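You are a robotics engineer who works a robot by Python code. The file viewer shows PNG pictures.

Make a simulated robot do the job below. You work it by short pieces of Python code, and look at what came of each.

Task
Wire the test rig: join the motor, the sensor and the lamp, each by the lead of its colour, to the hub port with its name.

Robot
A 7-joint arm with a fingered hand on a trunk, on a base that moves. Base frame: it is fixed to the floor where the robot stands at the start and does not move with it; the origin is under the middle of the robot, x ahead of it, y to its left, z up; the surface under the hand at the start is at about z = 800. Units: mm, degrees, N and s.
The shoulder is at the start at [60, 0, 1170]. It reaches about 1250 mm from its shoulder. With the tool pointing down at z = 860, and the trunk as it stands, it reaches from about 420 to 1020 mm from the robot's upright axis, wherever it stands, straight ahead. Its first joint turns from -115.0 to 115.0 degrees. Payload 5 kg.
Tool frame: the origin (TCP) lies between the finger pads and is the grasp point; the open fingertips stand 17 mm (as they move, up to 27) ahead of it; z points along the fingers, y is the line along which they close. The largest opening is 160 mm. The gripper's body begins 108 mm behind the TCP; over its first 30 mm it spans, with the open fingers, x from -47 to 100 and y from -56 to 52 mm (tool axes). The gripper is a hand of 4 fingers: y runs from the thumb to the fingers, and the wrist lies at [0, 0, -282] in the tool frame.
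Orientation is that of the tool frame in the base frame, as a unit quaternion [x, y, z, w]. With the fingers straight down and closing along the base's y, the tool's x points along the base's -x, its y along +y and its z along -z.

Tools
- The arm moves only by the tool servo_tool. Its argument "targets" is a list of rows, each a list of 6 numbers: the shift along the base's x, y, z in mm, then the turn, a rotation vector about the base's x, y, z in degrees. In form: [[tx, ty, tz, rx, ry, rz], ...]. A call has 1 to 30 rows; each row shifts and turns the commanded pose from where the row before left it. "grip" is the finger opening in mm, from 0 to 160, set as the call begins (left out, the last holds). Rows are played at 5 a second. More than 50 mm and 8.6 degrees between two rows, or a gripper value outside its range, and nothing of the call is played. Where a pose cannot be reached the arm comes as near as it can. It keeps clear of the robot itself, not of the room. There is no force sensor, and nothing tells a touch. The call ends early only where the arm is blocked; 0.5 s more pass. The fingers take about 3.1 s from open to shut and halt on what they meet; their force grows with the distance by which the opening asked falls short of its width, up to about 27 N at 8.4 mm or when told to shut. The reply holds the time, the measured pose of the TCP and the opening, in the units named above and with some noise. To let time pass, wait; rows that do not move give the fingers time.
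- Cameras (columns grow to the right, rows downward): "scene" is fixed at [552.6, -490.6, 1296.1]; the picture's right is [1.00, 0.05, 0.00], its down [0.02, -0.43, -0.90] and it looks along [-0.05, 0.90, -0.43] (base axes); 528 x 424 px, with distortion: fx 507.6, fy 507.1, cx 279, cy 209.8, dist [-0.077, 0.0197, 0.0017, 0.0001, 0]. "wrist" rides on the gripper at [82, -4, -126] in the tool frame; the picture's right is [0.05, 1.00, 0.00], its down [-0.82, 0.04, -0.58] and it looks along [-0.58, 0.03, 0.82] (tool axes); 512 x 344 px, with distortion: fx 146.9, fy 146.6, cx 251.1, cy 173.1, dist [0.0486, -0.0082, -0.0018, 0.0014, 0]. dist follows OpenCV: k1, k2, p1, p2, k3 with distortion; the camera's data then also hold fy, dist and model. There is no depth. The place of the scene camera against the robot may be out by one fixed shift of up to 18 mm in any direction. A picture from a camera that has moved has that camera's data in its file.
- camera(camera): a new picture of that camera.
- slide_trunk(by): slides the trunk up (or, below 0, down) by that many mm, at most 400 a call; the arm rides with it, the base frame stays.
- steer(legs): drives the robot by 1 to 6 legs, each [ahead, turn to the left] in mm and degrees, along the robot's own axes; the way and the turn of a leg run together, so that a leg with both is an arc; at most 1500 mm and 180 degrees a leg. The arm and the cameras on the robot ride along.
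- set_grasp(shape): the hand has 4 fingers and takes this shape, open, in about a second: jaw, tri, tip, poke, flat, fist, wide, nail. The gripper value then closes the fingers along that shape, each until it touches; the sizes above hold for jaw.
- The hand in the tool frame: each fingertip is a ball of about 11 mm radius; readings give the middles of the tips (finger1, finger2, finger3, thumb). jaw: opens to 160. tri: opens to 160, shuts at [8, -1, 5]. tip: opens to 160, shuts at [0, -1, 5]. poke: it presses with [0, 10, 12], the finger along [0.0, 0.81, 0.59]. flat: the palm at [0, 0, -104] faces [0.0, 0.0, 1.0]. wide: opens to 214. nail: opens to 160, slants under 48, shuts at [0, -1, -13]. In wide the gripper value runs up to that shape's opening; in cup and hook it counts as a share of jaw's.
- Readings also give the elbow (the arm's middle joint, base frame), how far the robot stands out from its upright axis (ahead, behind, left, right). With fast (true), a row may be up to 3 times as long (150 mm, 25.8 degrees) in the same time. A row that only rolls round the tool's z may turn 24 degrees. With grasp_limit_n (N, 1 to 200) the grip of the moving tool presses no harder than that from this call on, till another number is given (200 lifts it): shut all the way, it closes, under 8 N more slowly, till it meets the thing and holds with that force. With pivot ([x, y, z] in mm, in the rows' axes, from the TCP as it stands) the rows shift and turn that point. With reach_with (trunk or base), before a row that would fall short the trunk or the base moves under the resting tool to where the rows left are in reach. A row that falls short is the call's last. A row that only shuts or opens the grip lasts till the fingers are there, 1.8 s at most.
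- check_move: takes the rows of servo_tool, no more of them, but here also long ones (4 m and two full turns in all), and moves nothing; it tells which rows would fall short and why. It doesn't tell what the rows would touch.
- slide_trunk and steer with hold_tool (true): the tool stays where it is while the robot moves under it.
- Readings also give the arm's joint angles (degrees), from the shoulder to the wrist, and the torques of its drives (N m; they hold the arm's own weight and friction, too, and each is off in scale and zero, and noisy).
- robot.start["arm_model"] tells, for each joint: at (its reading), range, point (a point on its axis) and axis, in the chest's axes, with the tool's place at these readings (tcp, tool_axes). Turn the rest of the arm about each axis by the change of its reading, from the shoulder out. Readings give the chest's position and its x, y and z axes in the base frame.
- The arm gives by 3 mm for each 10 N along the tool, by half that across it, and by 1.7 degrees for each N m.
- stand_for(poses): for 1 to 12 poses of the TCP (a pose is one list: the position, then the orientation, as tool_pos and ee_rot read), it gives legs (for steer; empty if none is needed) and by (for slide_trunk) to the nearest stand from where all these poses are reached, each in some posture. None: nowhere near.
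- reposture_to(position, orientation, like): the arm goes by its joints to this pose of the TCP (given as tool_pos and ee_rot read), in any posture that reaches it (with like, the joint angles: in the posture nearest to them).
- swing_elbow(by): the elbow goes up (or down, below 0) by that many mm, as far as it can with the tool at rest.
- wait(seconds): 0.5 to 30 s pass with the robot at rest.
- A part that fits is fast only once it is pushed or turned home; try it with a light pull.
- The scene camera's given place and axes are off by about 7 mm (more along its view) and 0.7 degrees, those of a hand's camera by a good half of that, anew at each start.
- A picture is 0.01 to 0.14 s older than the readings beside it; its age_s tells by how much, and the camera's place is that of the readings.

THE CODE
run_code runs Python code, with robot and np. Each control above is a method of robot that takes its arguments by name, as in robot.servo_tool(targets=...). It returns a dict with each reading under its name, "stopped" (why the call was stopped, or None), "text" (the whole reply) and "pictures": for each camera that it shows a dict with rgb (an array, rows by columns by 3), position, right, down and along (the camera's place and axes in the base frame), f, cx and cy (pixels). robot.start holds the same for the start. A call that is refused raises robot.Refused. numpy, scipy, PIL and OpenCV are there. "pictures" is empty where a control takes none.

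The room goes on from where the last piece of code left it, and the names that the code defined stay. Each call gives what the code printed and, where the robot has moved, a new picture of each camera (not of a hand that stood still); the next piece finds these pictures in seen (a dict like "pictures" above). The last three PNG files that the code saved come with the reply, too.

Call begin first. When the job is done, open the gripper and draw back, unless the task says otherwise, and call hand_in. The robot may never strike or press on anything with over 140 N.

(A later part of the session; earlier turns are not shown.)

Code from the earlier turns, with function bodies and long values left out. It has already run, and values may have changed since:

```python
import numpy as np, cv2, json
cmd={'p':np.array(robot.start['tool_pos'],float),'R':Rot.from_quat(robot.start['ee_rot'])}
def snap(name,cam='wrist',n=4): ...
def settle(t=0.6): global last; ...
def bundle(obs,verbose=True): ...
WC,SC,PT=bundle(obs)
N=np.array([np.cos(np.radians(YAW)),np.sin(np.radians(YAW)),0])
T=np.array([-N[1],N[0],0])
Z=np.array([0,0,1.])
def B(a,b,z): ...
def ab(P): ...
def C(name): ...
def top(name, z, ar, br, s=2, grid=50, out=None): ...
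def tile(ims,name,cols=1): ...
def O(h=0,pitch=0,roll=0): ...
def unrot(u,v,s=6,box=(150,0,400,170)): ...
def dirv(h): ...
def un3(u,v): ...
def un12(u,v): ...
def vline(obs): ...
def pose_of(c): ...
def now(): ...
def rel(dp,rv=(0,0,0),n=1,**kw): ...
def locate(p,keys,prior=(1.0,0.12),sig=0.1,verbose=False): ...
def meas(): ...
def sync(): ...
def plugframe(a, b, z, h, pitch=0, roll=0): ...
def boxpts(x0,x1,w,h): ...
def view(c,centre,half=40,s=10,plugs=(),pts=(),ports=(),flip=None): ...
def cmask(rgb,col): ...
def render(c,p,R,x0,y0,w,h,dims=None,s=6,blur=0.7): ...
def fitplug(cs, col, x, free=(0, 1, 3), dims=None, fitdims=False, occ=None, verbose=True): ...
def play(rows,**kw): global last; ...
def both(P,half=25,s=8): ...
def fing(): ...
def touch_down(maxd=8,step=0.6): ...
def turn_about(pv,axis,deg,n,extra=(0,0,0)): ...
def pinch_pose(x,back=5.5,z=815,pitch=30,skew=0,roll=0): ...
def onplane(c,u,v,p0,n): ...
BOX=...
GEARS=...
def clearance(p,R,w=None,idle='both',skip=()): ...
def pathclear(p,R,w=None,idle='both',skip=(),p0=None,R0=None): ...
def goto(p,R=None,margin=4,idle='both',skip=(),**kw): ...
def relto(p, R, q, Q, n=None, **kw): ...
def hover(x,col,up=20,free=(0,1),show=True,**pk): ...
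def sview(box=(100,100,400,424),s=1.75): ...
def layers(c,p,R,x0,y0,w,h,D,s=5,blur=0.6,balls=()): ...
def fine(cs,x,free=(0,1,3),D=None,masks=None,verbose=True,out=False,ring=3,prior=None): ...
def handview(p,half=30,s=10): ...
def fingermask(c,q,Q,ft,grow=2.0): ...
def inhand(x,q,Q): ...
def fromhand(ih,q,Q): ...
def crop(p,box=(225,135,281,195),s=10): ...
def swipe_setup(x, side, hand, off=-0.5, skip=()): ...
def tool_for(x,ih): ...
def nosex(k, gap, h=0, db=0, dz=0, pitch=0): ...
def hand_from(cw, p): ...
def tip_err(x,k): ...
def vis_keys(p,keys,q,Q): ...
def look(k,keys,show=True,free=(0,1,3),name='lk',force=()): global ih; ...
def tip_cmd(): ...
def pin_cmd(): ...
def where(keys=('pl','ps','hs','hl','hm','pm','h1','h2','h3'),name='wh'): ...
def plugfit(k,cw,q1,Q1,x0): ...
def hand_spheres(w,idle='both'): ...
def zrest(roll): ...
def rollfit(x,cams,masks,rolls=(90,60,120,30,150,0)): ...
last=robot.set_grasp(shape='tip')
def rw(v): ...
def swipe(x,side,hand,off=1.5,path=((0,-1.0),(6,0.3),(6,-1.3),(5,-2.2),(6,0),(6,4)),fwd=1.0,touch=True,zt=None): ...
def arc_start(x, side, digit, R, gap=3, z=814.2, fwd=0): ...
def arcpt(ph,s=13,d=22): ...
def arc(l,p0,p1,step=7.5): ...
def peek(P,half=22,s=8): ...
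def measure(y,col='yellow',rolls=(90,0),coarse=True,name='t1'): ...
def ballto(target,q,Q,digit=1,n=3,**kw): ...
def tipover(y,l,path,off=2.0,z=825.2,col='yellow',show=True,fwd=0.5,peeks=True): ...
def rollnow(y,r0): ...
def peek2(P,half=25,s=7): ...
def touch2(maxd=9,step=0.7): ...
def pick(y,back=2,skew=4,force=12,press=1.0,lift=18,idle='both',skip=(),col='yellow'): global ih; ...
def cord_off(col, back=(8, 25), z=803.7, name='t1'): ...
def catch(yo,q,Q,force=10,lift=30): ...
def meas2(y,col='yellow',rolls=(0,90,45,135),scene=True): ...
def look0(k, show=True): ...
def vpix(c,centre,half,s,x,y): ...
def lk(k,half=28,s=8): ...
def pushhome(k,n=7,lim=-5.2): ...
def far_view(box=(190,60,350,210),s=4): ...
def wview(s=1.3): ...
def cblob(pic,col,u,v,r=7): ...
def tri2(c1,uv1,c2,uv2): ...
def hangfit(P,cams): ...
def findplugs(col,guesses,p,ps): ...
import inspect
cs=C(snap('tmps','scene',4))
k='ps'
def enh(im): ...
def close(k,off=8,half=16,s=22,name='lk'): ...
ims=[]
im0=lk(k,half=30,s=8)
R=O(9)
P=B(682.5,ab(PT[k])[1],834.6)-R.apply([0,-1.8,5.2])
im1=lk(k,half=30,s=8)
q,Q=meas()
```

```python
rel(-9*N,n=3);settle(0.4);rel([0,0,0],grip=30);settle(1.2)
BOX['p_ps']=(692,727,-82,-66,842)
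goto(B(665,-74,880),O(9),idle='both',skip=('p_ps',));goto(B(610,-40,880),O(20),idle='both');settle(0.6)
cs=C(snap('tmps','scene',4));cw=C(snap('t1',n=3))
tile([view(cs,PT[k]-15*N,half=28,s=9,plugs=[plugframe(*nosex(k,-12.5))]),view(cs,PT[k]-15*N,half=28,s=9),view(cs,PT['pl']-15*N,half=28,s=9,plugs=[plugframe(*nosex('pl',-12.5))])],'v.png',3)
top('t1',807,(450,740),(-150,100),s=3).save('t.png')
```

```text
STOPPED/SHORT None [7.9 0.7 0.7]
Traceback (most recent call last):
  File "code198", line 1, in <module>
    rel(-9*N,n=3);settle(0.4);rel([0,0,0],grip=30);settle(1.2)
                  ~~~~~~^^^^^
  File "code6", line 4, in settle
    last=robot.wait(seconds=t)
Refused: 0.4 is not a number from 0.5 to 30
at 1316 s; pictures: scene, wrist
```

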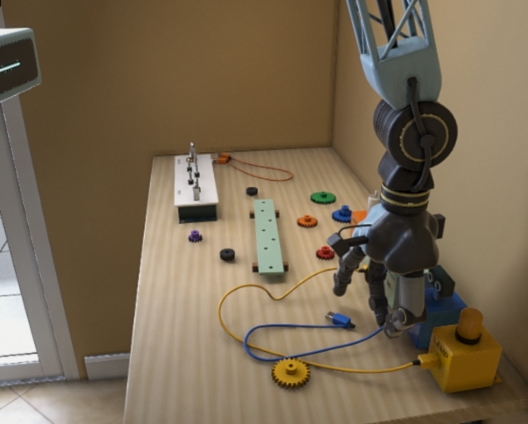

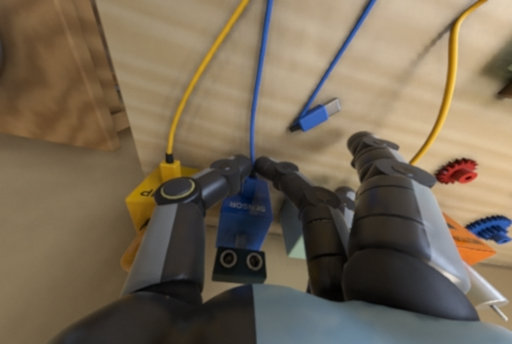

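```python
print(last['text']);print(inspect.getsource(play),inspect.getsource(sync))
settle(0.5);print(ab(meas()[0]),ab(cmd['p']),last['joint torques'])
```

```text
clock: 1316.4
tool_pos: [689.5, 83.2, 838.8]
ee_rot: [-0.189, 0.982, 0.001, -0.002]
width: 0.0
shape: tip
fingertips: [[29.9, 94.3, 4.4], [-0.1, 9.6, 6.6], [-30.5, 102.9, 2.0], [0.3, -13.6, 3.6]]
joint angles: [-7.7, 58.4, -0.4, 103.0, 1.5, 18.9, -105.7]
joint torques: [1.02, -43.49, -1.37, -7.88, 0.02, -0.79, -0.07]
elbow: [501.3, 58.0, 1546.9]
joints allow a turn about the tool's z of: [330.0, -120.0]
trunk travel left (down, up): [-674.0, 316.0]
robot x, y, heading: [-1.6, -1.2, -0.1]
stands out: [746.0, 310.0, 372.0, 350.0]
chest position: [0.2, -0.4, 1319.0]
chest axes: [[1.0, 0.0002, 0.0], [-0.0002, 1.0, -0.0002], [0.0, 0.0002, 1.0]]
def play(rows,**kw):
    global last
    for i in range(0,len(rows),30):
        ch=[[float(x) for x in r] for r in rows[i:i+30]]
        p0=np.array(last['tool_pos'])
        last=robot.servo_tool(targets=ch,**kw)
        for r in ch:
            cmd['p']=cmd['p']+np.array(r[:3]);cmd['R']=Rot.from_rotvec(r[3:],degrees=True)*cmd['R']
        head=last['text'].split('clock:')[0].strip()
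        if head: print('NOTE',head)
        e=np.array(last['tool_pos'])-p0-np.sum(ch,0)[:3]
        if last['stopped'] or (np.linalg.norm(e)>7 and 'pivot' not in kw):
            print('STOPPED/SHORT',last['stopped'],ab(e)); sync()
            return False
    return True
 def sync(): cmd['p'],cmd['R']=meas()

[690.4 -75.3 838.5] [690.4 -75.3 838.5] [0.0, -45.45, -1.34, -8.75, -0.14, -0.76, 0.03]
at 1317 s; pictures: scene, wrist
```

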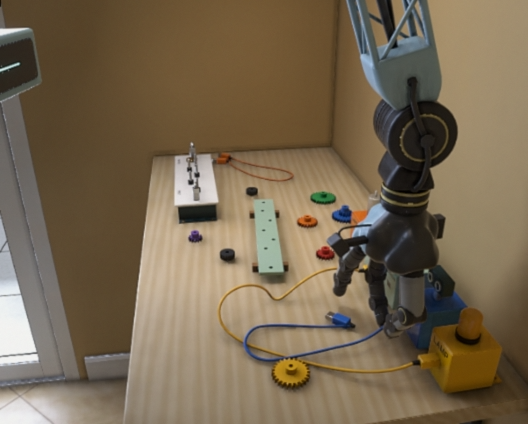

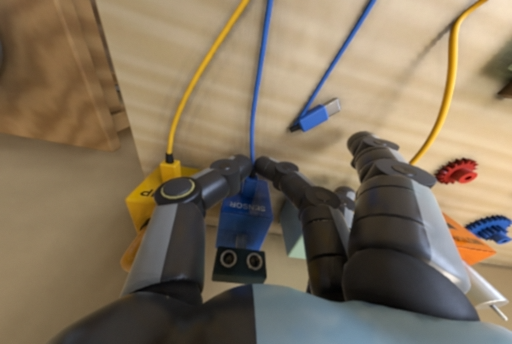

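```python
rel(-2*N,n=1);settle(0.5);rel([0,0,0],grip=30);settle(1.2)
BOX['p_ps']=(692,727,-82,-66,842)
goto(B(675,-74,880),O(9),idle='in',skip=('p_ps',));goto(B(600,-40,880),O(30),idle='both');settle(0.6)
cs=C(snap('tmps','scene',4));cw=C(snap('t1',n=3))
tile([view(cs,PT[k]-15*N,half=28,s=9,plugs=[plugframe(*nosex(k,-12.5))]),view(cs,PT[k]-15*N,half=28,s=9),view(cs,PT['pl']-15*N,half=28,s=9,plugs=[plugframe(*nosex('pl',-12.5))])],'v.png',3)
top('t1',807,(450,740),(-150,100),s=3).save('t.png')
```

```text
at [674.7 -74.9 880. ] err [-0.3 -0.9 -0. ] [0.1 0.1 0.2] w 30.2 q [-7.8, 53.4, -0.6, 107.3, 1.7, 19.5, -106.5] t 1323.0
at [599.1 -39.9 881.6] err [-0.9  0.1  1.6] [ 0.1 -0.1 -0.2] w 30.2 q [-8.4, 50.0, 2.1, 118.9, -8.0, 11.1, -115.3] t 1325.7
at 1326 s; pictures: scene, wrist, v.png, t.png
```

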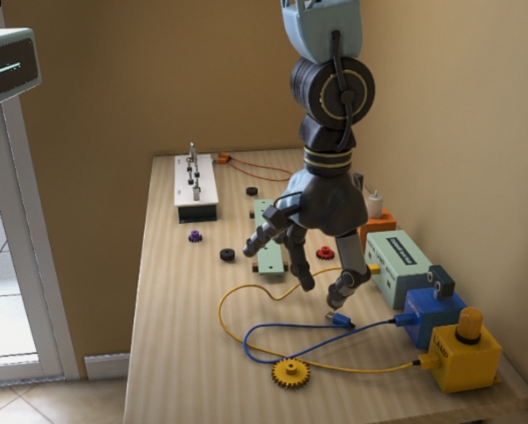

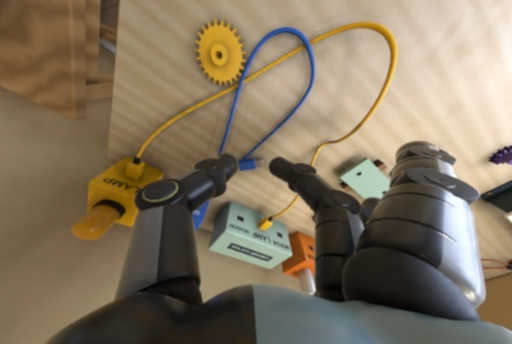

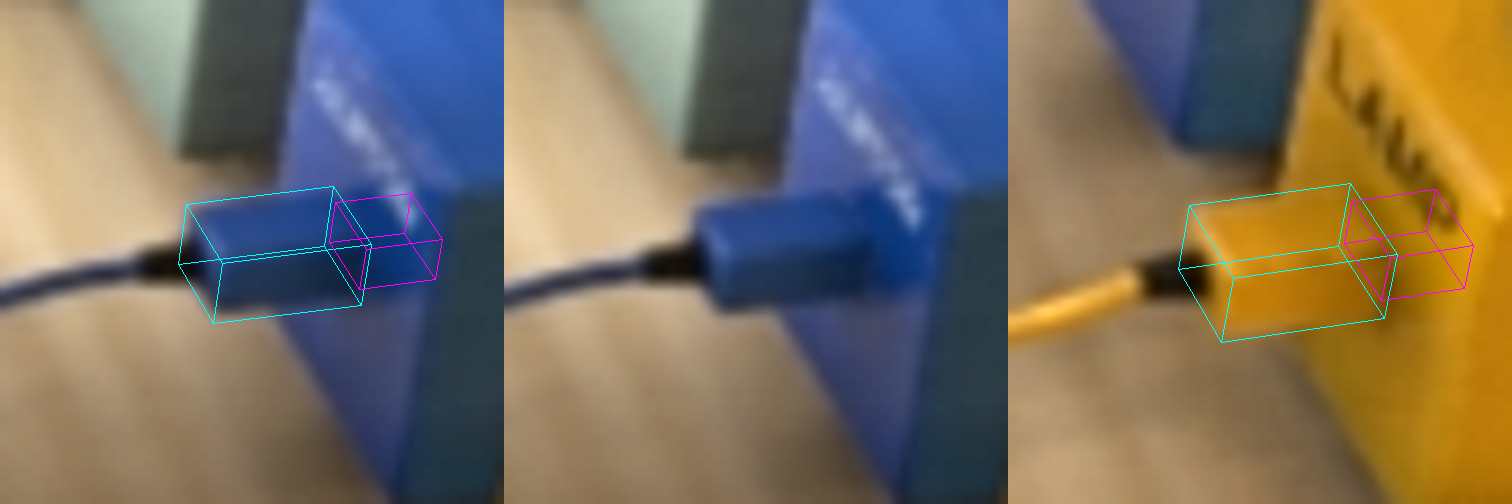

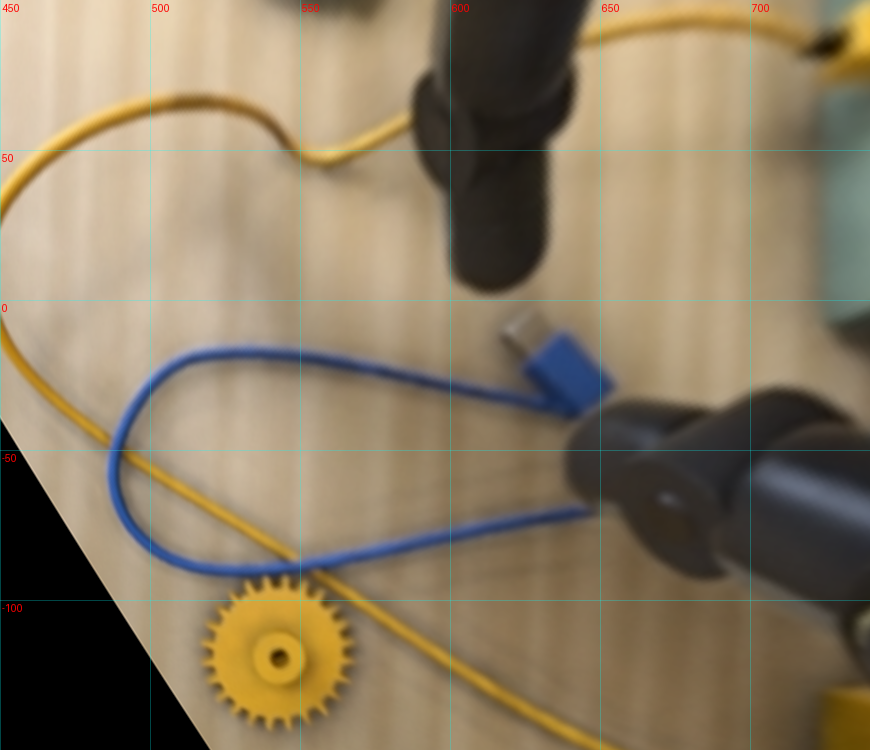

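```python
goto(B(610,-45,865),O(75),idle='both');settle(0.6)
y,c,q,Q=measure(np.array([640,-25,807.3,130,0,0.]),'blue',rolls=(0,90))
print(y,GEARS)
print(robot.start['arm_model'])
tile([view(c,B(*y[:3]),half=30,s=9,plugs=[plugframe(*y)]),top('t1',807,(560,740),(-110,70),s=3)],'v.png',2)
for h in (110,115,120,125,130):
    P,R=pinch_pose(y,back=5.5,z=812,pitch=0,skew=h-y[3])
    print(h,[k_ for k_ in clearance(P,R,idle='both') if k_[1]!='table'][:3])
print(robot.check_move(targets=[[0,0,0,0,0,50]])['text'])
```

```text
at [609.7 -45.9 865.3] err [-0.3 -0.9  0.3] [-0.2  0.1 -0.3] w 30.2 q [-3.4, 52.5, 7.3, 116.6, -27.7, 12.7, -142.8] t 1329.8
(0.79, [632.8, -27.7, 807.3, 82.5, 0.0, 17.6])
(0.81, [632.0, -29.3, 808.8, 86.4, 0.0, 100.7])
[632.8 -27.7 807.3  82.5   0.   17.6] {'ygear': (542, -118, 27, 820), 'bk1': (487, 190, 15, 818), 'bk2': (570, 468, 15, 818), 'purple': (429, 272, 14, 828), 'red': (666, 172, 18, 822), 'ogear': (663, 305, 23, 820), 'bgear': (748, 315, 28, 830), 'green': (727, 413, 30, 820)}
{'at': [-29.42, 25.5, 22.28, 104.37, -11.88, 52.41, -32.97], 'range': [[-112.0, 112.0], [-18.0, 155.0], [-147.0, 147.0], [2.0, 147.0], [-164.0, 164.0], [-115.0, 115.0], [-172.0, 172.0]], 'point': [[59.9, -0.3, -99.9], [59.9, -0.3, 0.1], [116.1, 31.4, 135.3], [270.5, 137.2, 433.5], [355.6, 252.0, 377.1], [490.7, 460.4, 186.0], [490.7, 460.4, 116.0]], 'axis': [[0.0001, 0.0002, -1.0], [-0.4912, 0.871, 0.0002], [0.3749, 0.2113, 0.9027], [-0.7526, 0.6379, 0.1633], [0.4313, 0.665, -0.6098], [-0.8389, 0.5442, 0.0001], [0.0, 0.0003, -1.0]], 'slides': [False, False, False, False, False, False, False], 'tcp': [490.7, 460.5, -95.7], 'tool_axes': [[-1.0, 0.0, 0.0], [0.0, 1.0, 0.0003], [0.0, 0.0003, -1.0]]}
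110 [(-12.3, 'ygear', 'idleI'), (22.1, 'hub', 'thumb'), (34.7, 'sensor', 'thumb')]
115 [(-14.8, 'ygear', 'idleI'), (23.7, 'hub', 'thumb'), (39.5, 'sensor', 'thumb')]
120 [(-13.5, 'ygear', 'idleI'), (26.1, 'hub', 'thumb'), (44.3, 'p_hl', 'thumb')]
125 [(-8.9, 'ygear', 'idleI'), (28.9, 'hub', 'thumb'), (40.8, 'p_hl', 'thumb')]
130 [(-2.3, 'ygear', 'idleI'), (32.1, 'hub', 'thumb'), (37.8, 'p_hl', 'thumb')]
every row is in reach
fingertips at the last pose, as now bent (base frame): [[544.0, -20.0, 881.0], [588.0, 73.0, 860.0], [499.0, 20.0, 881.0], [624.0, 113.0, 862.0]]
at 1330 s; pictures: scene, wrist, v.png
```

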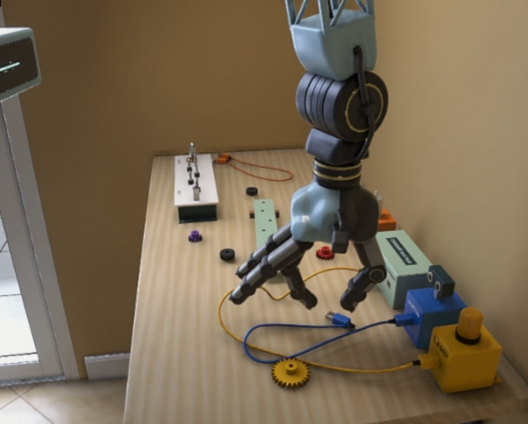

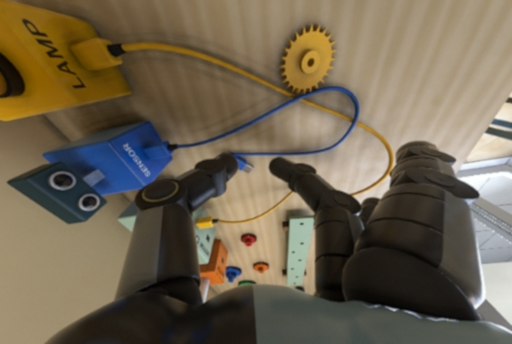

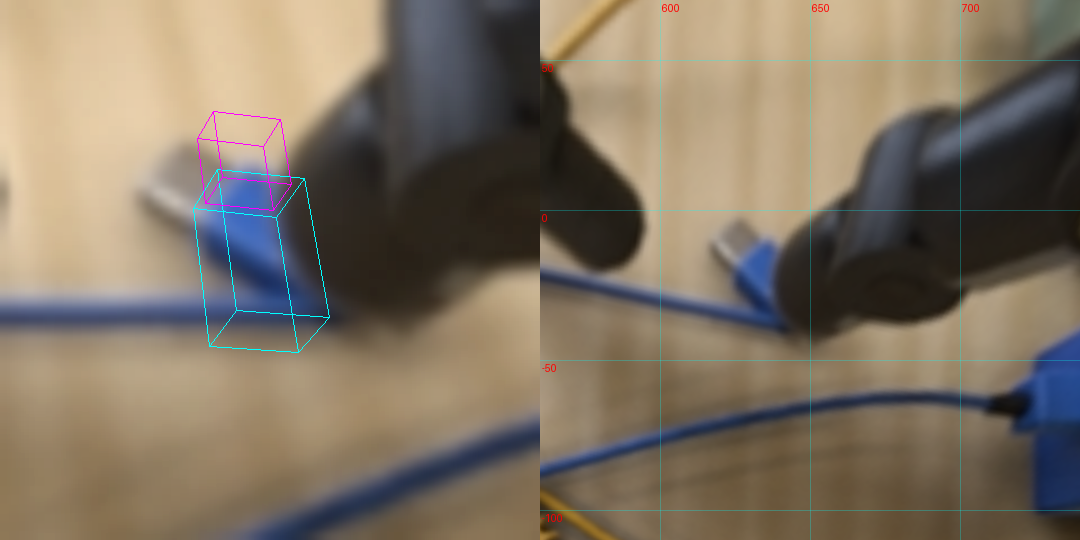

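```python
y=np.array([639,-25,807.3,130,0,0.])
for r in (-4,0,4):
    R=O(90,0,r);print(r,[ab(R.apply(f)) for f in last['fingertips']])
R=O(90)
goto(B(638,-23,845),R,idle='out');settle(0.6)
p=snap('t1',n=3);c=C(p);q,Q=pose_of(p)
y=fine([c],y,masks=[fingermask(c,q,Q,last['fingertips'])])
tile([view(c,B(*y[:3]),half=30,s=9,plugs=[plugframe(*y)]),top('t1',807,(560,740),(-110,70),s=3)],'v.png',2)
```

```text
-4 [array([-125.4,  -28.9,    5.2]), array([-25.3,   0.4,  -8.1]), array([-126. ,   30.2,    5.5]), array([28.3, -0.1, -1.9])]
0 [array([-124.7,  -28.9,   13.9]), array([-25.8,   0.4,  -6.3]), array([-125.3,   30.2,   14.3]), array([28.1, -0.1, -3.9])]
4 [array([-123.4,  -28.9,   22.6]), array([-26.2,   0.4,  -4.5]), array([-124. ,   30.2,   23. ]), array([27.8, -0.1, -5.9])]
at [638.5 -22.3 844.5] err [ 0.5  0.7 -0.5] [ 0.1 -0.2  0. ] w 30.2 q [-3.6, 56.1, 10.1, 111.9, -34.3, 14.7, -150.3] t 1331.9
fine [638.9 -27.2 807.3 132.2   0.    0.   25.   15.   12.   12.5  12.    8.    9.5] cost/px 0.58
at 1333 s; pictures: scene, wrist, v.png
```

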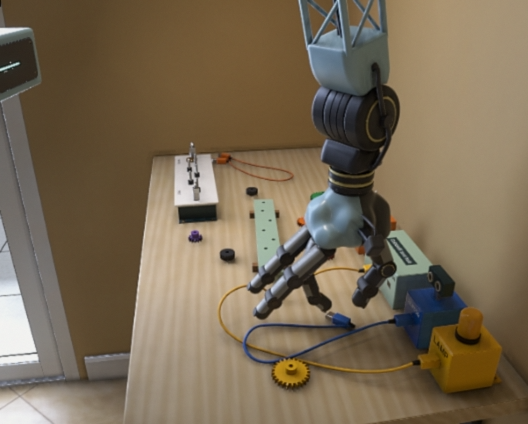

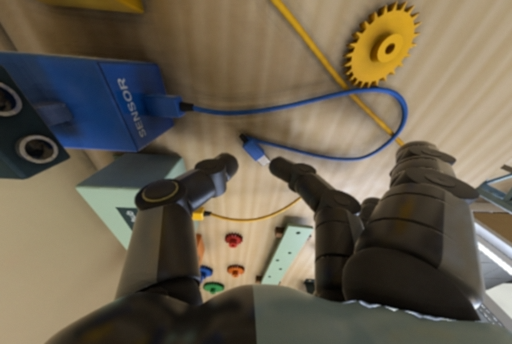

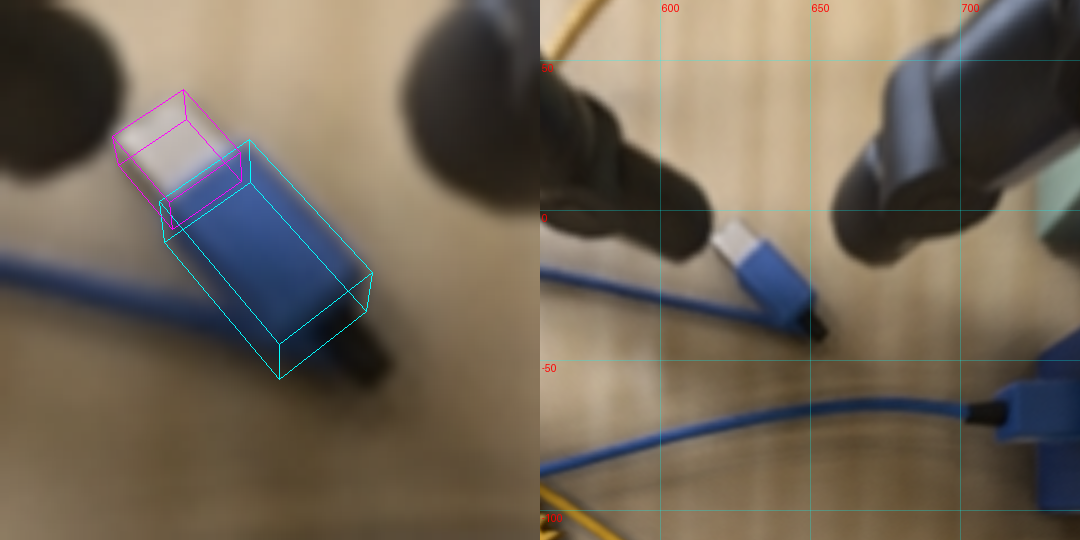

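```python
R=O(90,0,4)
goto(B(637,-24,830),R,idle='out');goto(B(637,-24,820.3),R,idle='out',margin=1);settle(0.5)
ims=[view(C(snap('tmp',n=2)),B(636,-24,807),half=36,s=6)];print(fing())
rel([0,0,0],grip=22);settle(1.0)
ims.append(view(C(snap('tmp',n=2)),B(636,-24,807),half=36,s=6));print(fing())
for i in range(2):
    turn_about(cmd['p'],Z,-22,4,extra=-6*N);settle(0.5)
    ims.append(view(C(snap('tmp',n=2)),B(630,-24,807),half=36,s=6));print(fing(),[ab(meas()[0]+meas()[1].apply(f)) for f in last['fingertips']])
tile(ims,'v.png',4)
```

```text
at [636.4 -24.3 830.4] err [-0.6 -0.3  0.4] [ 0.2  0.1 -0.1] w 30.2 q [-1.4, 58.8, 12.7, 108.2, -32.4, 20.7, -153.4] t 1333.7
Traceback (most recent call last):
  File "code203", line 2, in <module>
    goto(B(637,-24,830),R,idle='out');goto(B(637,-24,820.3),R,idle='out',margin=1);settle(0.5)
                                      ~~~~^^^^^^^^^^^^^^^^^^^^^^^^^^^^^^^^^^^^^^^^
  File "code39", line 44, in goto
    if c[0]<min(margin,c0-0.5): raise RuntimeError('too close %s'%(c,))
                                ^^^^^^^^^^^^^^^^^^^^^^^^^^^^^^^^^^^^^^^
RuntimeError: too close (0.4, 'table', 'thumb', np.float64(1.0))
at 1334 s; pictures: scene, wrist
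```

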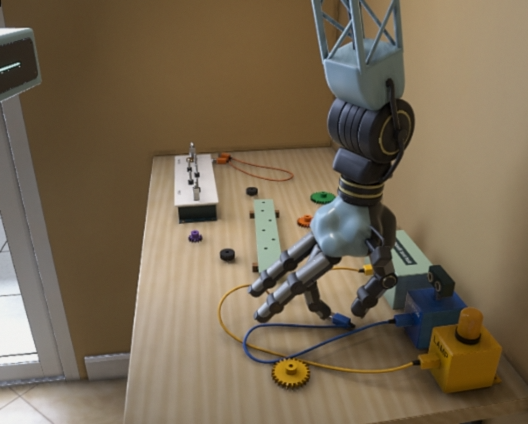

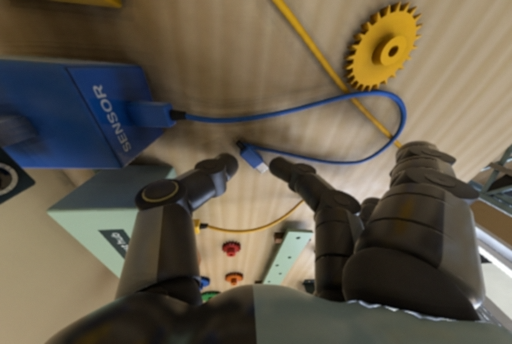

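```python
goto(B(636.5,-24,821.2),R,idle='out',margin=1);settle(0.5)
ims=[view(C(snap('tmp',n=2)),B(636,-24,807),half=36,s=6)];print(fing())
rel([0,0,0],grip=22);settle(1.0)
ims.append(view(C(snap('tmp',n=2)),B(636,-24,807),half=36,s=6));print(fing())
for i in range(2):
    turn_about(cmd['p'],Z,-22,4,extra=-6*N);settle(0.5)
    ims.append(view(C(snap('tmp',n=2)),B(630,-24,807),half=36,s=6));print(fing(),[ab(meas()[0]+meas()[1].apply(f)) for f in last['fingertips']])
tile(ims,'v.png',4)
```

```text
at [638.  -22.3 821.3] err [1.5 1.7 0.1] [ 0.1  0.  -0.1] w 30.0 q [-1.8, 59.7, 12.4, 107.8, -32.7, 20.2, -153.0] t 1336.2
(30.0, (-0.4, 25.8, 6.3), (0.1, -28.1, 3.9))
(22.5, (-0.2, 22.2, 5.7), (0.0, -23.9, 4.2))
(22.6, (-0.2, 22.2, 5.7), (0.0, -23.9, 4.2)) [array([505. ,  -2.8, 845.8]), array([610.2, -13.2, 817.8]), array([528.1,  53.1, 845.5]), array([652.8, -30.8, 816.1])]
(22.7, (-0.2, 22.2, 5.7), (0.0, -23.9, 4.2)) [array([516.5,  43.5, 846.1]), array([610.2,  -5.3, 818. ]), array([558.7,  86.8, 845.8]), array([643.2, -37.5, 816.3])]
at 1342 s; pictures: scene, wrist, v.png
```

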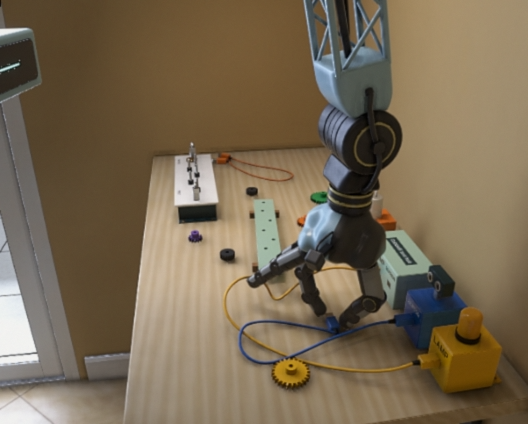

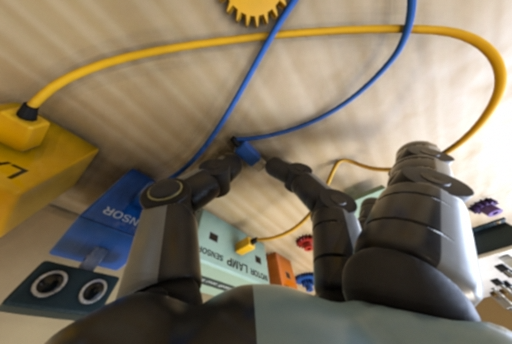

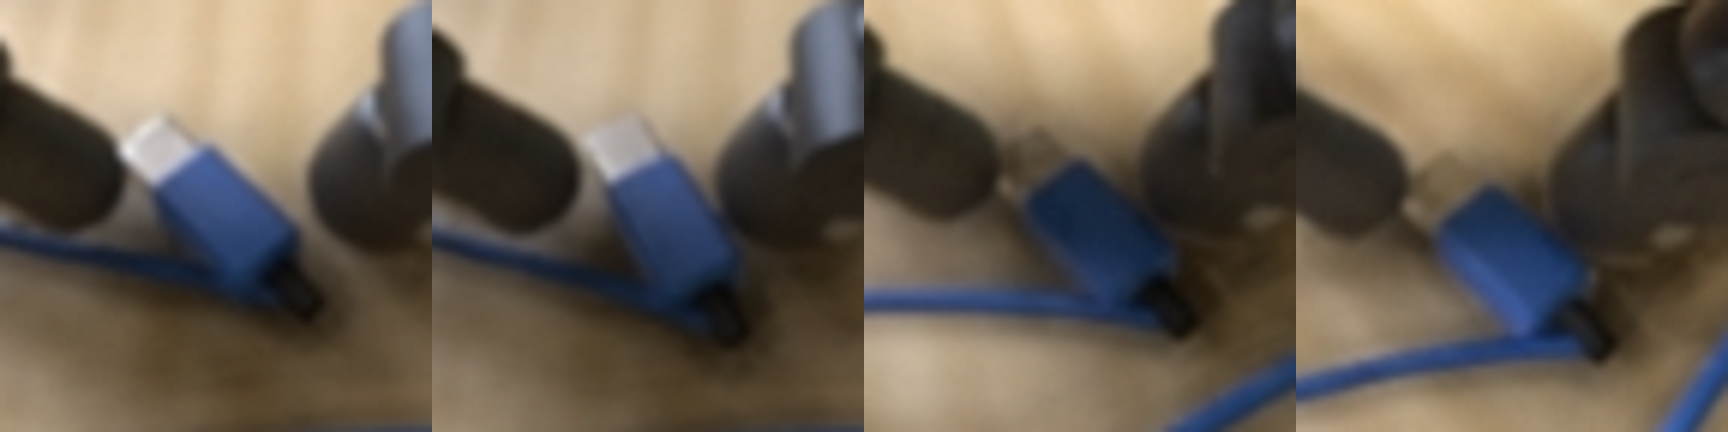

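```python
turn_about(cmd['p'],Z,-10,3,extra=-2*N);settle(0.5)
rel([0,0,0],grip=30);settle(0.8)
rel([0,0,22],n=2)
goto(B(624,-32,843),O(72),idle='out');settle(0.6)
p=snap('t1',n=3);c=C(p);q,Q=pose_of(p)
y,c,q,Q=measure(np.array([626,-25,807.3,75,0,0.]),'blue',rolls=(0,90))
print(y)
tile([view(c,B(*y[:3]),half=30,s=9,plugs=[plugframe(*y)]),top('t1',807,(480,740),(-110,90),s=3)],'v.png',2)
for sk in (0,4):
    P,R=pinch_pose(y,back=5.5,z=812,pitch=0,skew=sk)
    print(sk,[k_ for k_ in clearance(P,R,idle='both') if k_[1]!='table'][:3],[ab(P+R.apply([x_,y_,0])) for x_ in (30,-30) for y_ in (125,98)])
```

```text
at [624.  -32.2 843. ] err [ 0.  -0.2  0. ] [-0.3 -0.3  0.3] w 30.1 q [-6.6, 55.2, 5.6, 113.9, -24.8, 11.9, -141.2] t 1349.2
(0.29, [637.3, -32.0, 808.8, 131.0, 0.0, 74.5])
(0.3, [636.2, -31.9, 807.3, 134.4, 0.0, 8.1])
[637.3 -32.  808.8 131.    0.   74.5]
0 [(0.5, 'ygear', 'idleO'), (24.0, 'hub', 'thumb'), (37.7, 'shead', 'cam')] [array([ 565.9, -141.1,  817. ]), array([ 586.3, -123.4,  817. ]), array([526.5, -95.8, 817. ]), array([546.9, -78.1, 817. ])]
4 [(-1.5, 'ygear', 'idleI'), (26.8, 'hub', 'thumb'), (34.3, 'shead', 'cam')] [array([ 573.4, -146.1,  817. ]), array([ 592.5, -127. ,  817. ]), array([ 531. , -103.7,  817. ]), array([550. , -84.6, 817. ])]
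at 1350 s; pictures: scene, wrist, v.png
```

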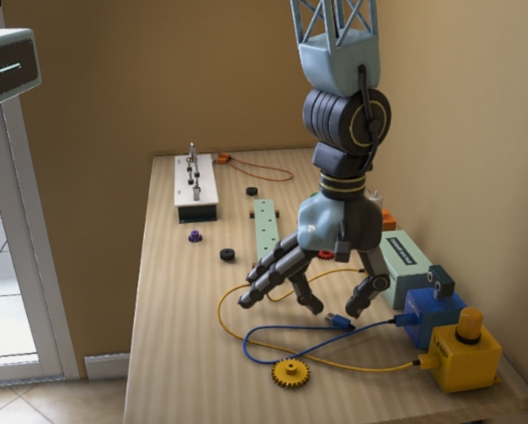

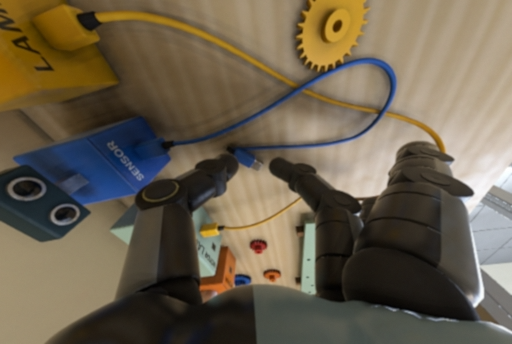

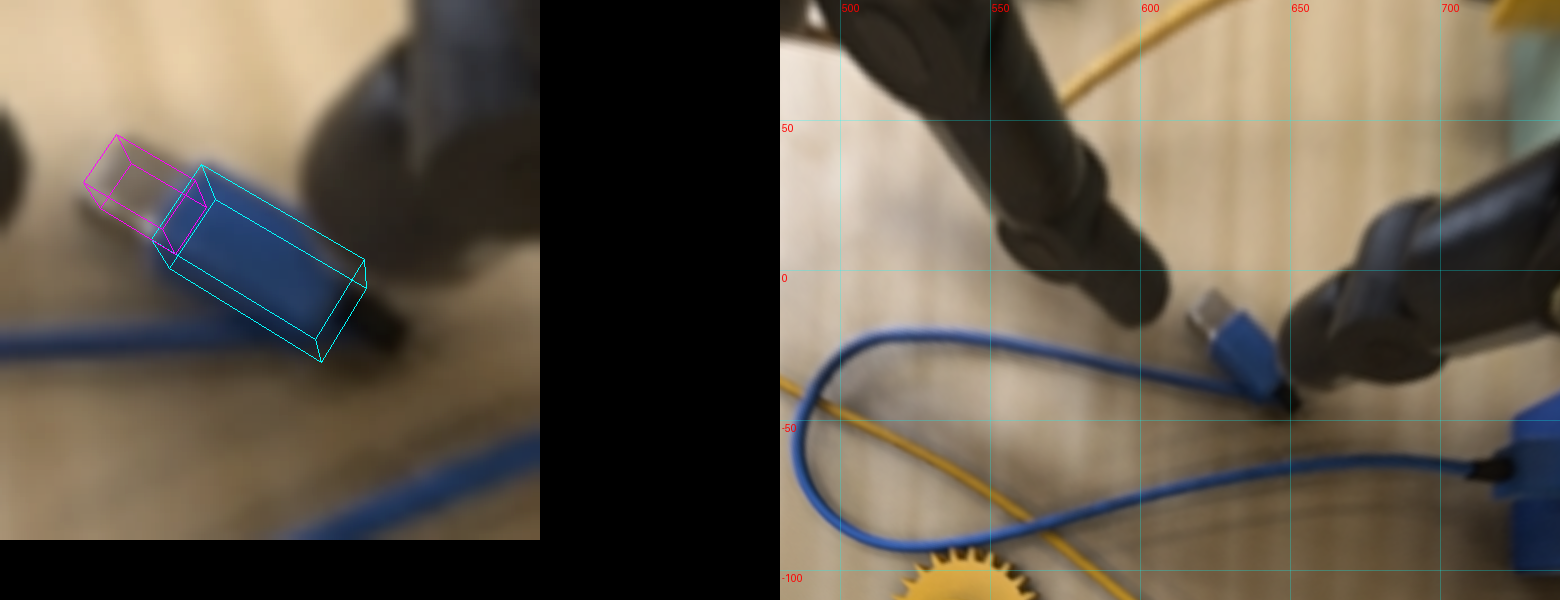

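```python
goto(B(636,-27,840),O(90,0,4),idle='out');settle(0.6)
p=snap('t1',n=3);c=C(p);q,Q=pose_of(p)
y=fine([c],np.array([636.2,-31,807.3,130,0,0.]),masks=[fingermask(c,q,Q,last['fingertips'])])
boot=B(*y[:3])-22*dirv(y[3]);print('boot',ab(boot))
tile([view(c,B(*y[:3]),half=30,s=9,plugs=[plugframe(*y)],pts=[boot]),top('t1',807,(560,740),(-110,70),s=3)],'v.png',2)
for h in (40,55,70,85):
    yy=np.array([*ab(boot+22*dirv(h)),h,0,0]);P,R=pinch_pose(yy,back=5.5,z=812,pitch=0,skew=2)
    print(h,ab(P),[k_ for k_ in clearance(P,R,idle='both') if k_[1]!='table'][:3],[ab(P+R.apply([x_,y_,0]))[:2] for x_ in (30,-30) for y_ in (125,98)])
```

```text
at [636.1 -27.7 841.1] err [ 0.1 -0.7  1.1] [ 0.1  0.1 -0.4] w 30.1 q [-1.2, 57.6, 12.8, 108.9, -31.8, 21.3, -153.8] t 1352.6
fine [637.6 -31.  807.3 132.9   0.    0.   25.   15.   12.   12.5  12.    8.    9.5] cost/px 0.59
boot [652.6 -47.1 807.3]
40 [664.9 -36.2 817. ] [(-16.5, 'p_ps', 'thumb'), (4.8, 'sensor', 'thumb'), (17.2, 'board0', 'idleO')] [array([558.9,  36.7]), array([577. ,  16.6]), array([603.5,  76.8]), array([621.6,  56.7])]
55 [661.6 -33.4 817. ] [(-7.3, 'p_ps', 'thumb'), (-2.2, 'sensor', 'thumb'), (18.8, 'shead', 'thumb')] [array([540.4,   9.6]), array([563.1,  -5.1]), array([573.1,  59.9]), array([595.8,  45.2])]
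70 [657.7 -31.5 817. ] [(-5.1, 'sensor', 'thumb'), (4.5, 'p_ps', 'thumb'), (15.9, 'shead', 'thumb')] [array([529.6, -21.4]), array([555.3, -29.7]), array([548.1,  35.7]), array([573.8,  27.3])]
85 [653.5 -30.7 817. ] [(1.7, 'sensor', 'thumb'), (12.9, 'hub', 'thumb'), (17.8, 'p_ps', 'thumb')] [array([527.1, -54.1]), array([554.1, -55.5]), array([530.3,   5.8]), array([557.2,   4.4])]
at 1353 s; pictures: scene, wrist, v.png
```

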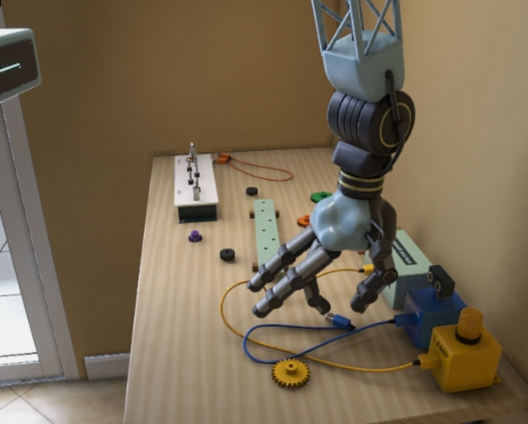

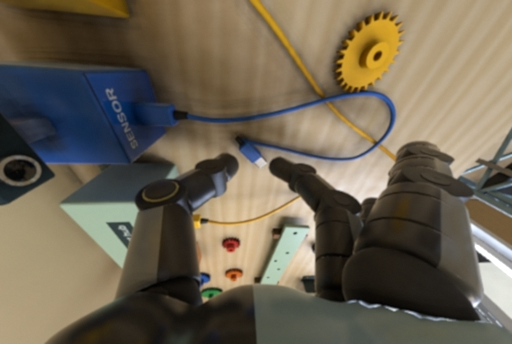

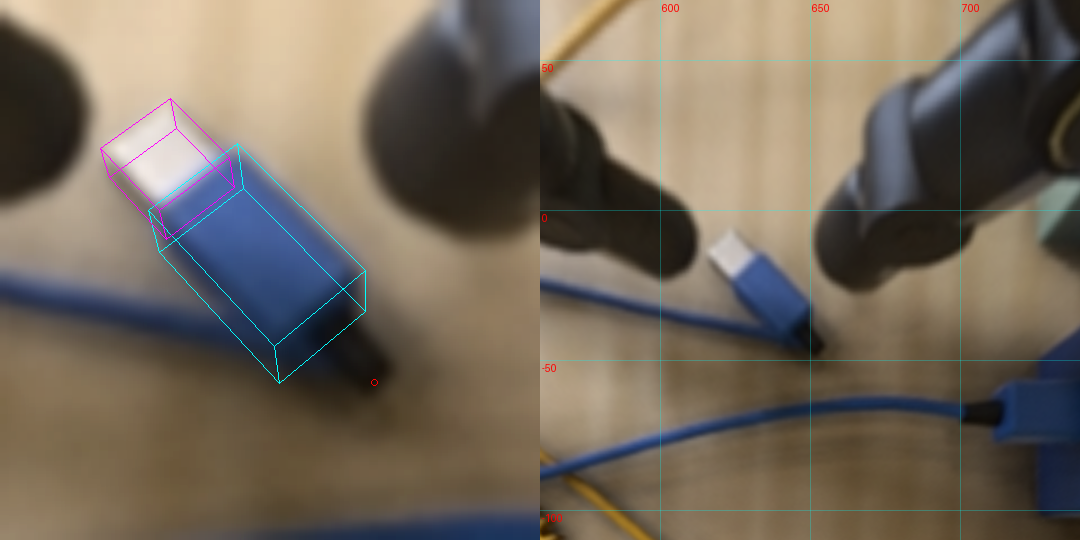

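```python
R=O(90,0,4)
goto(B(635,-27,828),R,idle='out');settle(0.5)
q,Q=meas();rel(B(635,-26.5,820.6)-q,n=2);settle(0.5);print(ab(meas()[0]))
V=lambda:view(C(snap('tmp',n=2)),B(645,-26,807),half=36,s=6)
ims=[V()]
rel([0,0,0],grip=22);settle(1.0);ims.append(V())
Pe=B(651.5,-19,820.6);print(clearance(Pe,R,idle='out')[:3])
for i in range(2):
    rel(8*N+3.5*T,n=3);settle(0.5);ims.append(V());print(ab(meas()[0]),fing())
tile(ims,'v.png',4)
top('tmp',807,(560,740),(-110,70),s=3).save('t.png')
```

```text
at [634.7 -26.3 826.9] err [-0.3  0.7 -1.1] [-0.   0.2  0.3] w 30.1 q [-1.6, 58.9, 12.3, 108.4, -32.4, 20.5, -153.7] t 1354.3
[634.6 -27.5 821.4]
[(1.0, 'table', 'thumb'), (1.7, 'hub', 'thumb'), (14.5, 'sensor', 'thumb')]
[642.4 -23.2 821.5] (21.5, (0.0, 22.0, 6.3), (0.2, -23.5, 4.5))
[649.7 -20.5 821. ] (21.7, (0.0, 22.0, 6.3), (0.2, -23.5, 4.5))
at 1361 s; pictures: scene, wrist, v.png, t.png
```

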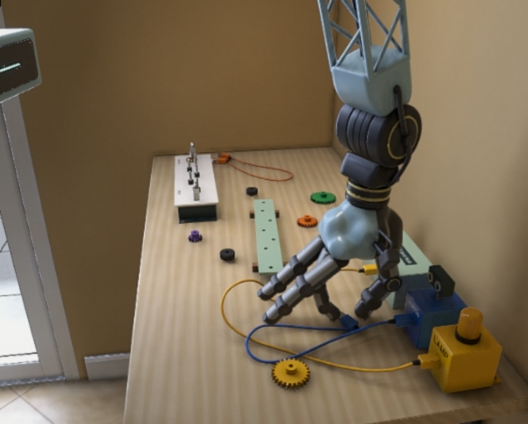

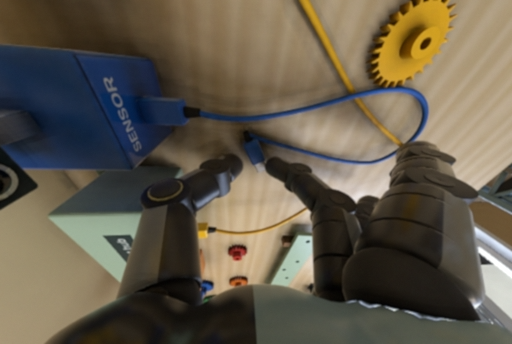

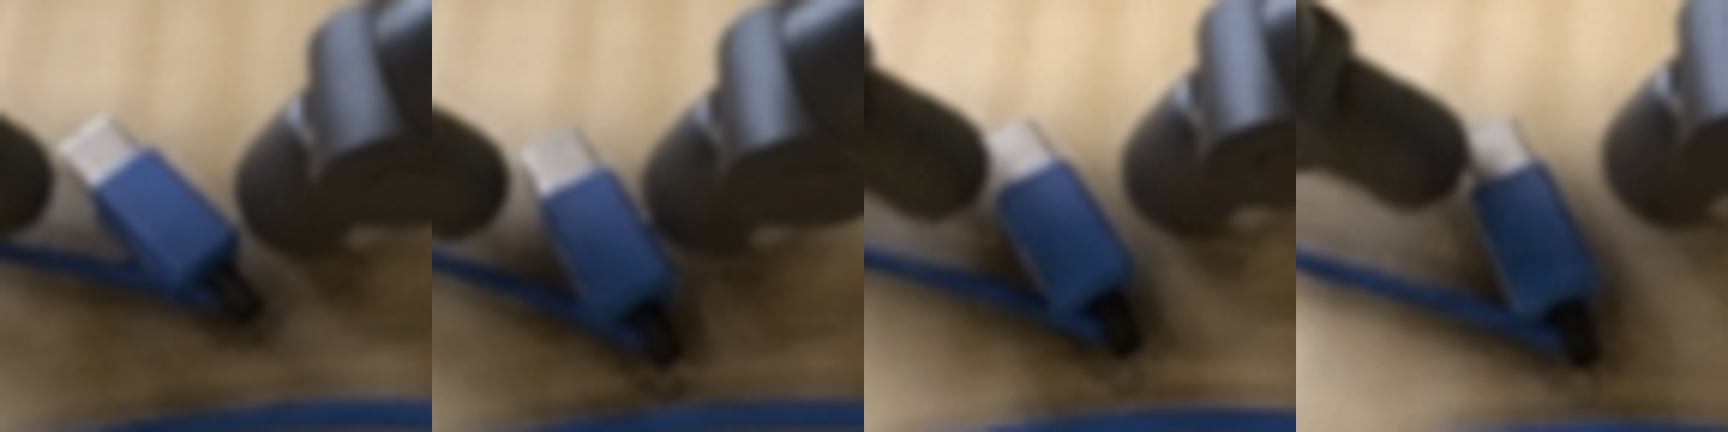

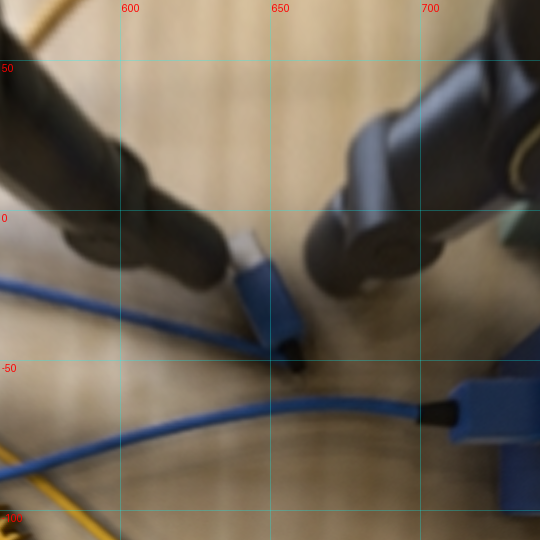

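```python
rel(-9*T-1.5*N,n=3);settle(0.5);ims=[V()]
touch2();rel([0,0,-0.7])
rel([0,0,0],grip=0,grasp_limit_n=6);settle(1.4);print(fing());ims.append(V())
rel([0,0,4],n=2);settle(0.5);ims.append(V());print(fing(),[ab(meas()[0]+meas()[1].apply(f)) for f in last['fingertips']])
tile(ims,'v.png',4)
```

```text
touch after 0.7 [649.2 -28.3 821.1] (22.7, (0.0, 22.0, 6.3), (0.5, -23.8, 3.7))
(15.4, (0.3, 15.3, 4.6), (-0.2, -20.0, 3.6))
(10.6, (0.1, 12.2, 4.4), (0.2, -16.4, 3.3)) [array([547. , -58.8, 831. ]), array([636.4, -28.4, 820.7]), array([547. ,   1.2, 831.2]), array([665. , -28.4, 819.7])]
at 1368 s; pictures: scene, wrist, v.png
```

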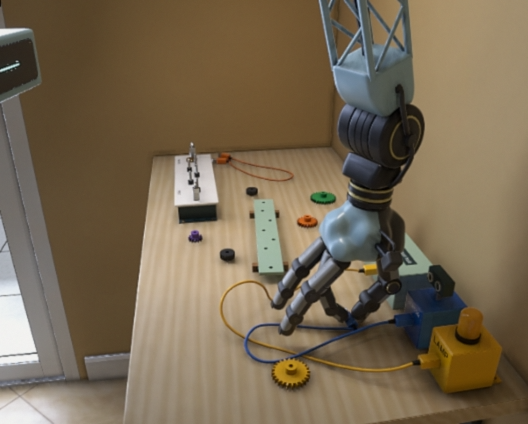

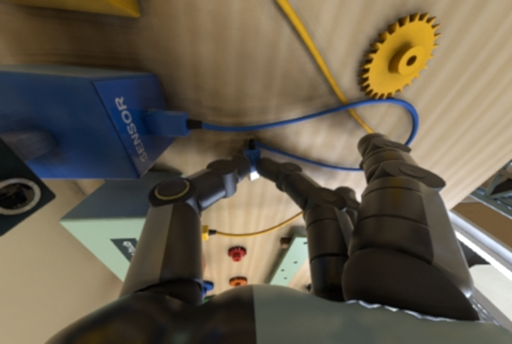

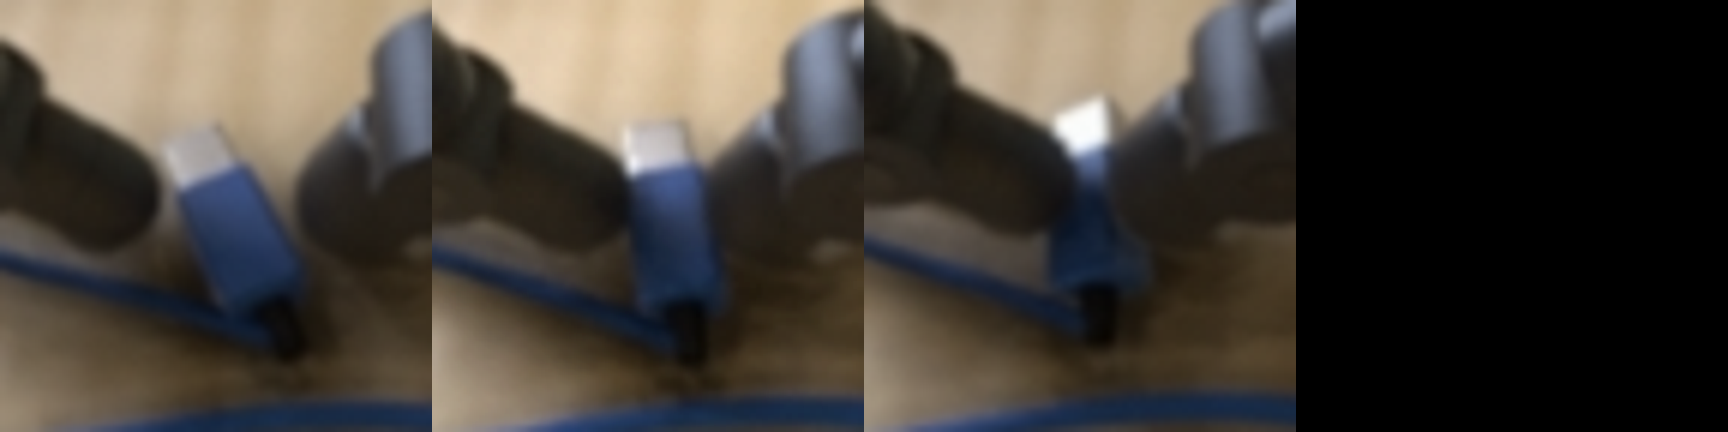

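```python
p=snap('t1',n=6);c=C(p);q,Q=pose_of(p);m=fingermask(c,q,Q,last['fingertips']);cs=C(snap('tmps','scene',6))
res=[]
for r in (-50,-25,0,25,50):
    x0=np.array([651.5,-31,809,93,0,r]);xx=fine([c],x0,free=(0,1,3,5),masks=[m]);res.append(xx)
tile([enh(view(c,B(651,-31,809),half=24,s=14)),enh(view(cs,B(651,-31,809),half=24,s=14))],'v.png',2)
print(last['joint torques'],fing())
```

```text
fine [650.7 -31.7 809.   94.2   0.  -42.3  25.   15.   12.   12.5  12.    8.    9.5] cost/px 0.46
fine [649.3 -31.3 809.  100.7   0.  -11.4  25.   15.   12.   12.5  12.    8.    9.5] cost/px 0.37
fine [649.2 -31.3 809.  100.6   0.  -11.3  25.   15.   12.   12.5  12.    8.    9.5] cost/px 0.38
fine [650.5 -33.  809.   96.4   0.   38.   25.   15.   12.   12.5  12.    8.    9.5] cost/px 0.55
fine [650.5 -32.1 809.   95.3   0.   75.8  25.   15.   12.   12.5  12.    8.    9.5] cost/px 0.37
[0.35, -39.78, 3.01, -2.93, 0.05, 0.2, -0.25] (10.6, (0.1, 12.2, 4.4), (0.2, -16.4, 3.3))
at 1368 s; pictures: v.png
```

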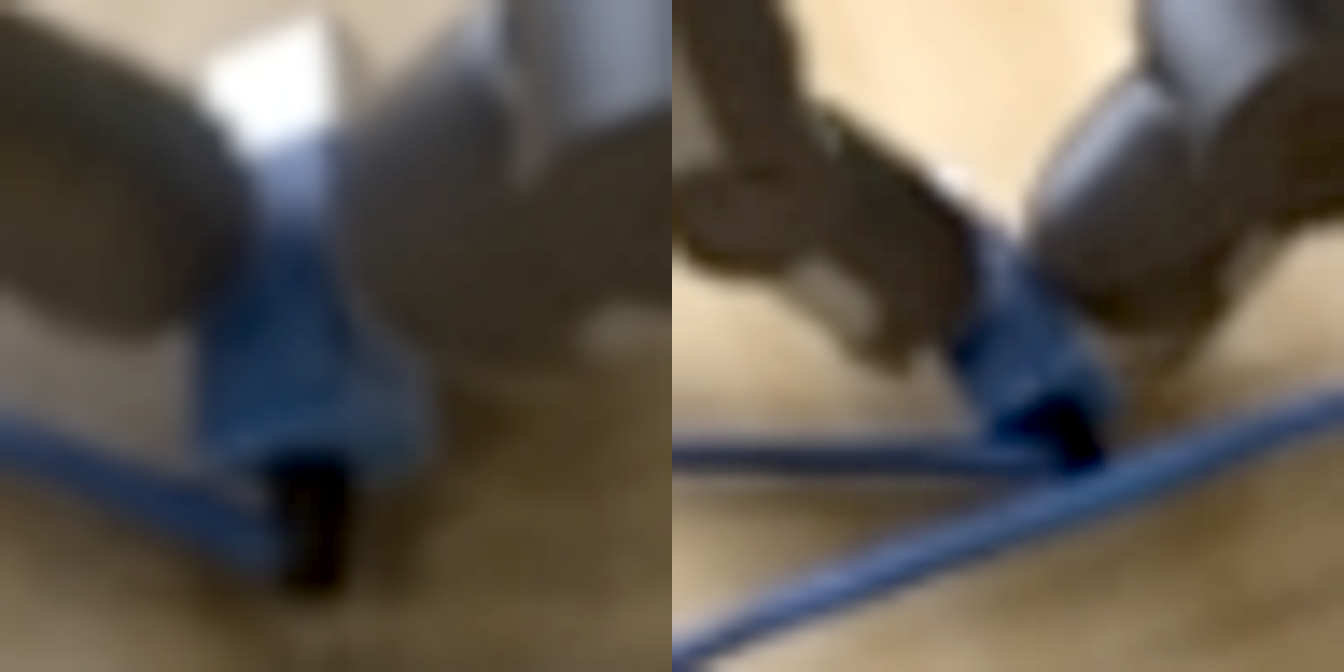

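```python
rel([0,0,-2.5],n=2);ims=[V()];print(fing())
rel([0,0,0],grip=21);settle(1.2);ims.append(V())
rel([0,0,2]);goto(B(649,-33,823),O(94),idle='out',margin=1);settle(0.6);ims.append(V())
p=snap('t1',n=4);c=C(p);q,Q=pose_of(p);m=fingermask(c,q,Q,last['fingertips'])
y=fine([c],np.array([651,-32,807.3,100,0,0]),masks=[m]);print(inhand(y,q,Q)[0])
ims.append(view(c,B(*y[:3]),half=24,s=9,plugs=[plugframe(*y)]))
tile(ims,'v.png',4)
```

```text
(10.3, (0.1, 12.2, 4.4), (-0.2, -15.3, 3.1))
at [649.1 -33.9 822.4] err [ 0.1 -0.9 -0.6] [-0.1 -0.2  0.1] w 22.9 q [-1.7, 59.0, 11.3, 109.2, -39.4, 15.6, -151.2] t 1373.0
fine [654.  -32.7 807.3 100.8   0.    0.   25.   15.   12.   12.5  12.    8.    9.5] cost/px 0.54
[-0.6 -5.7 14.7]
at 1374 s; pictures: scene, wrist, v.png
```

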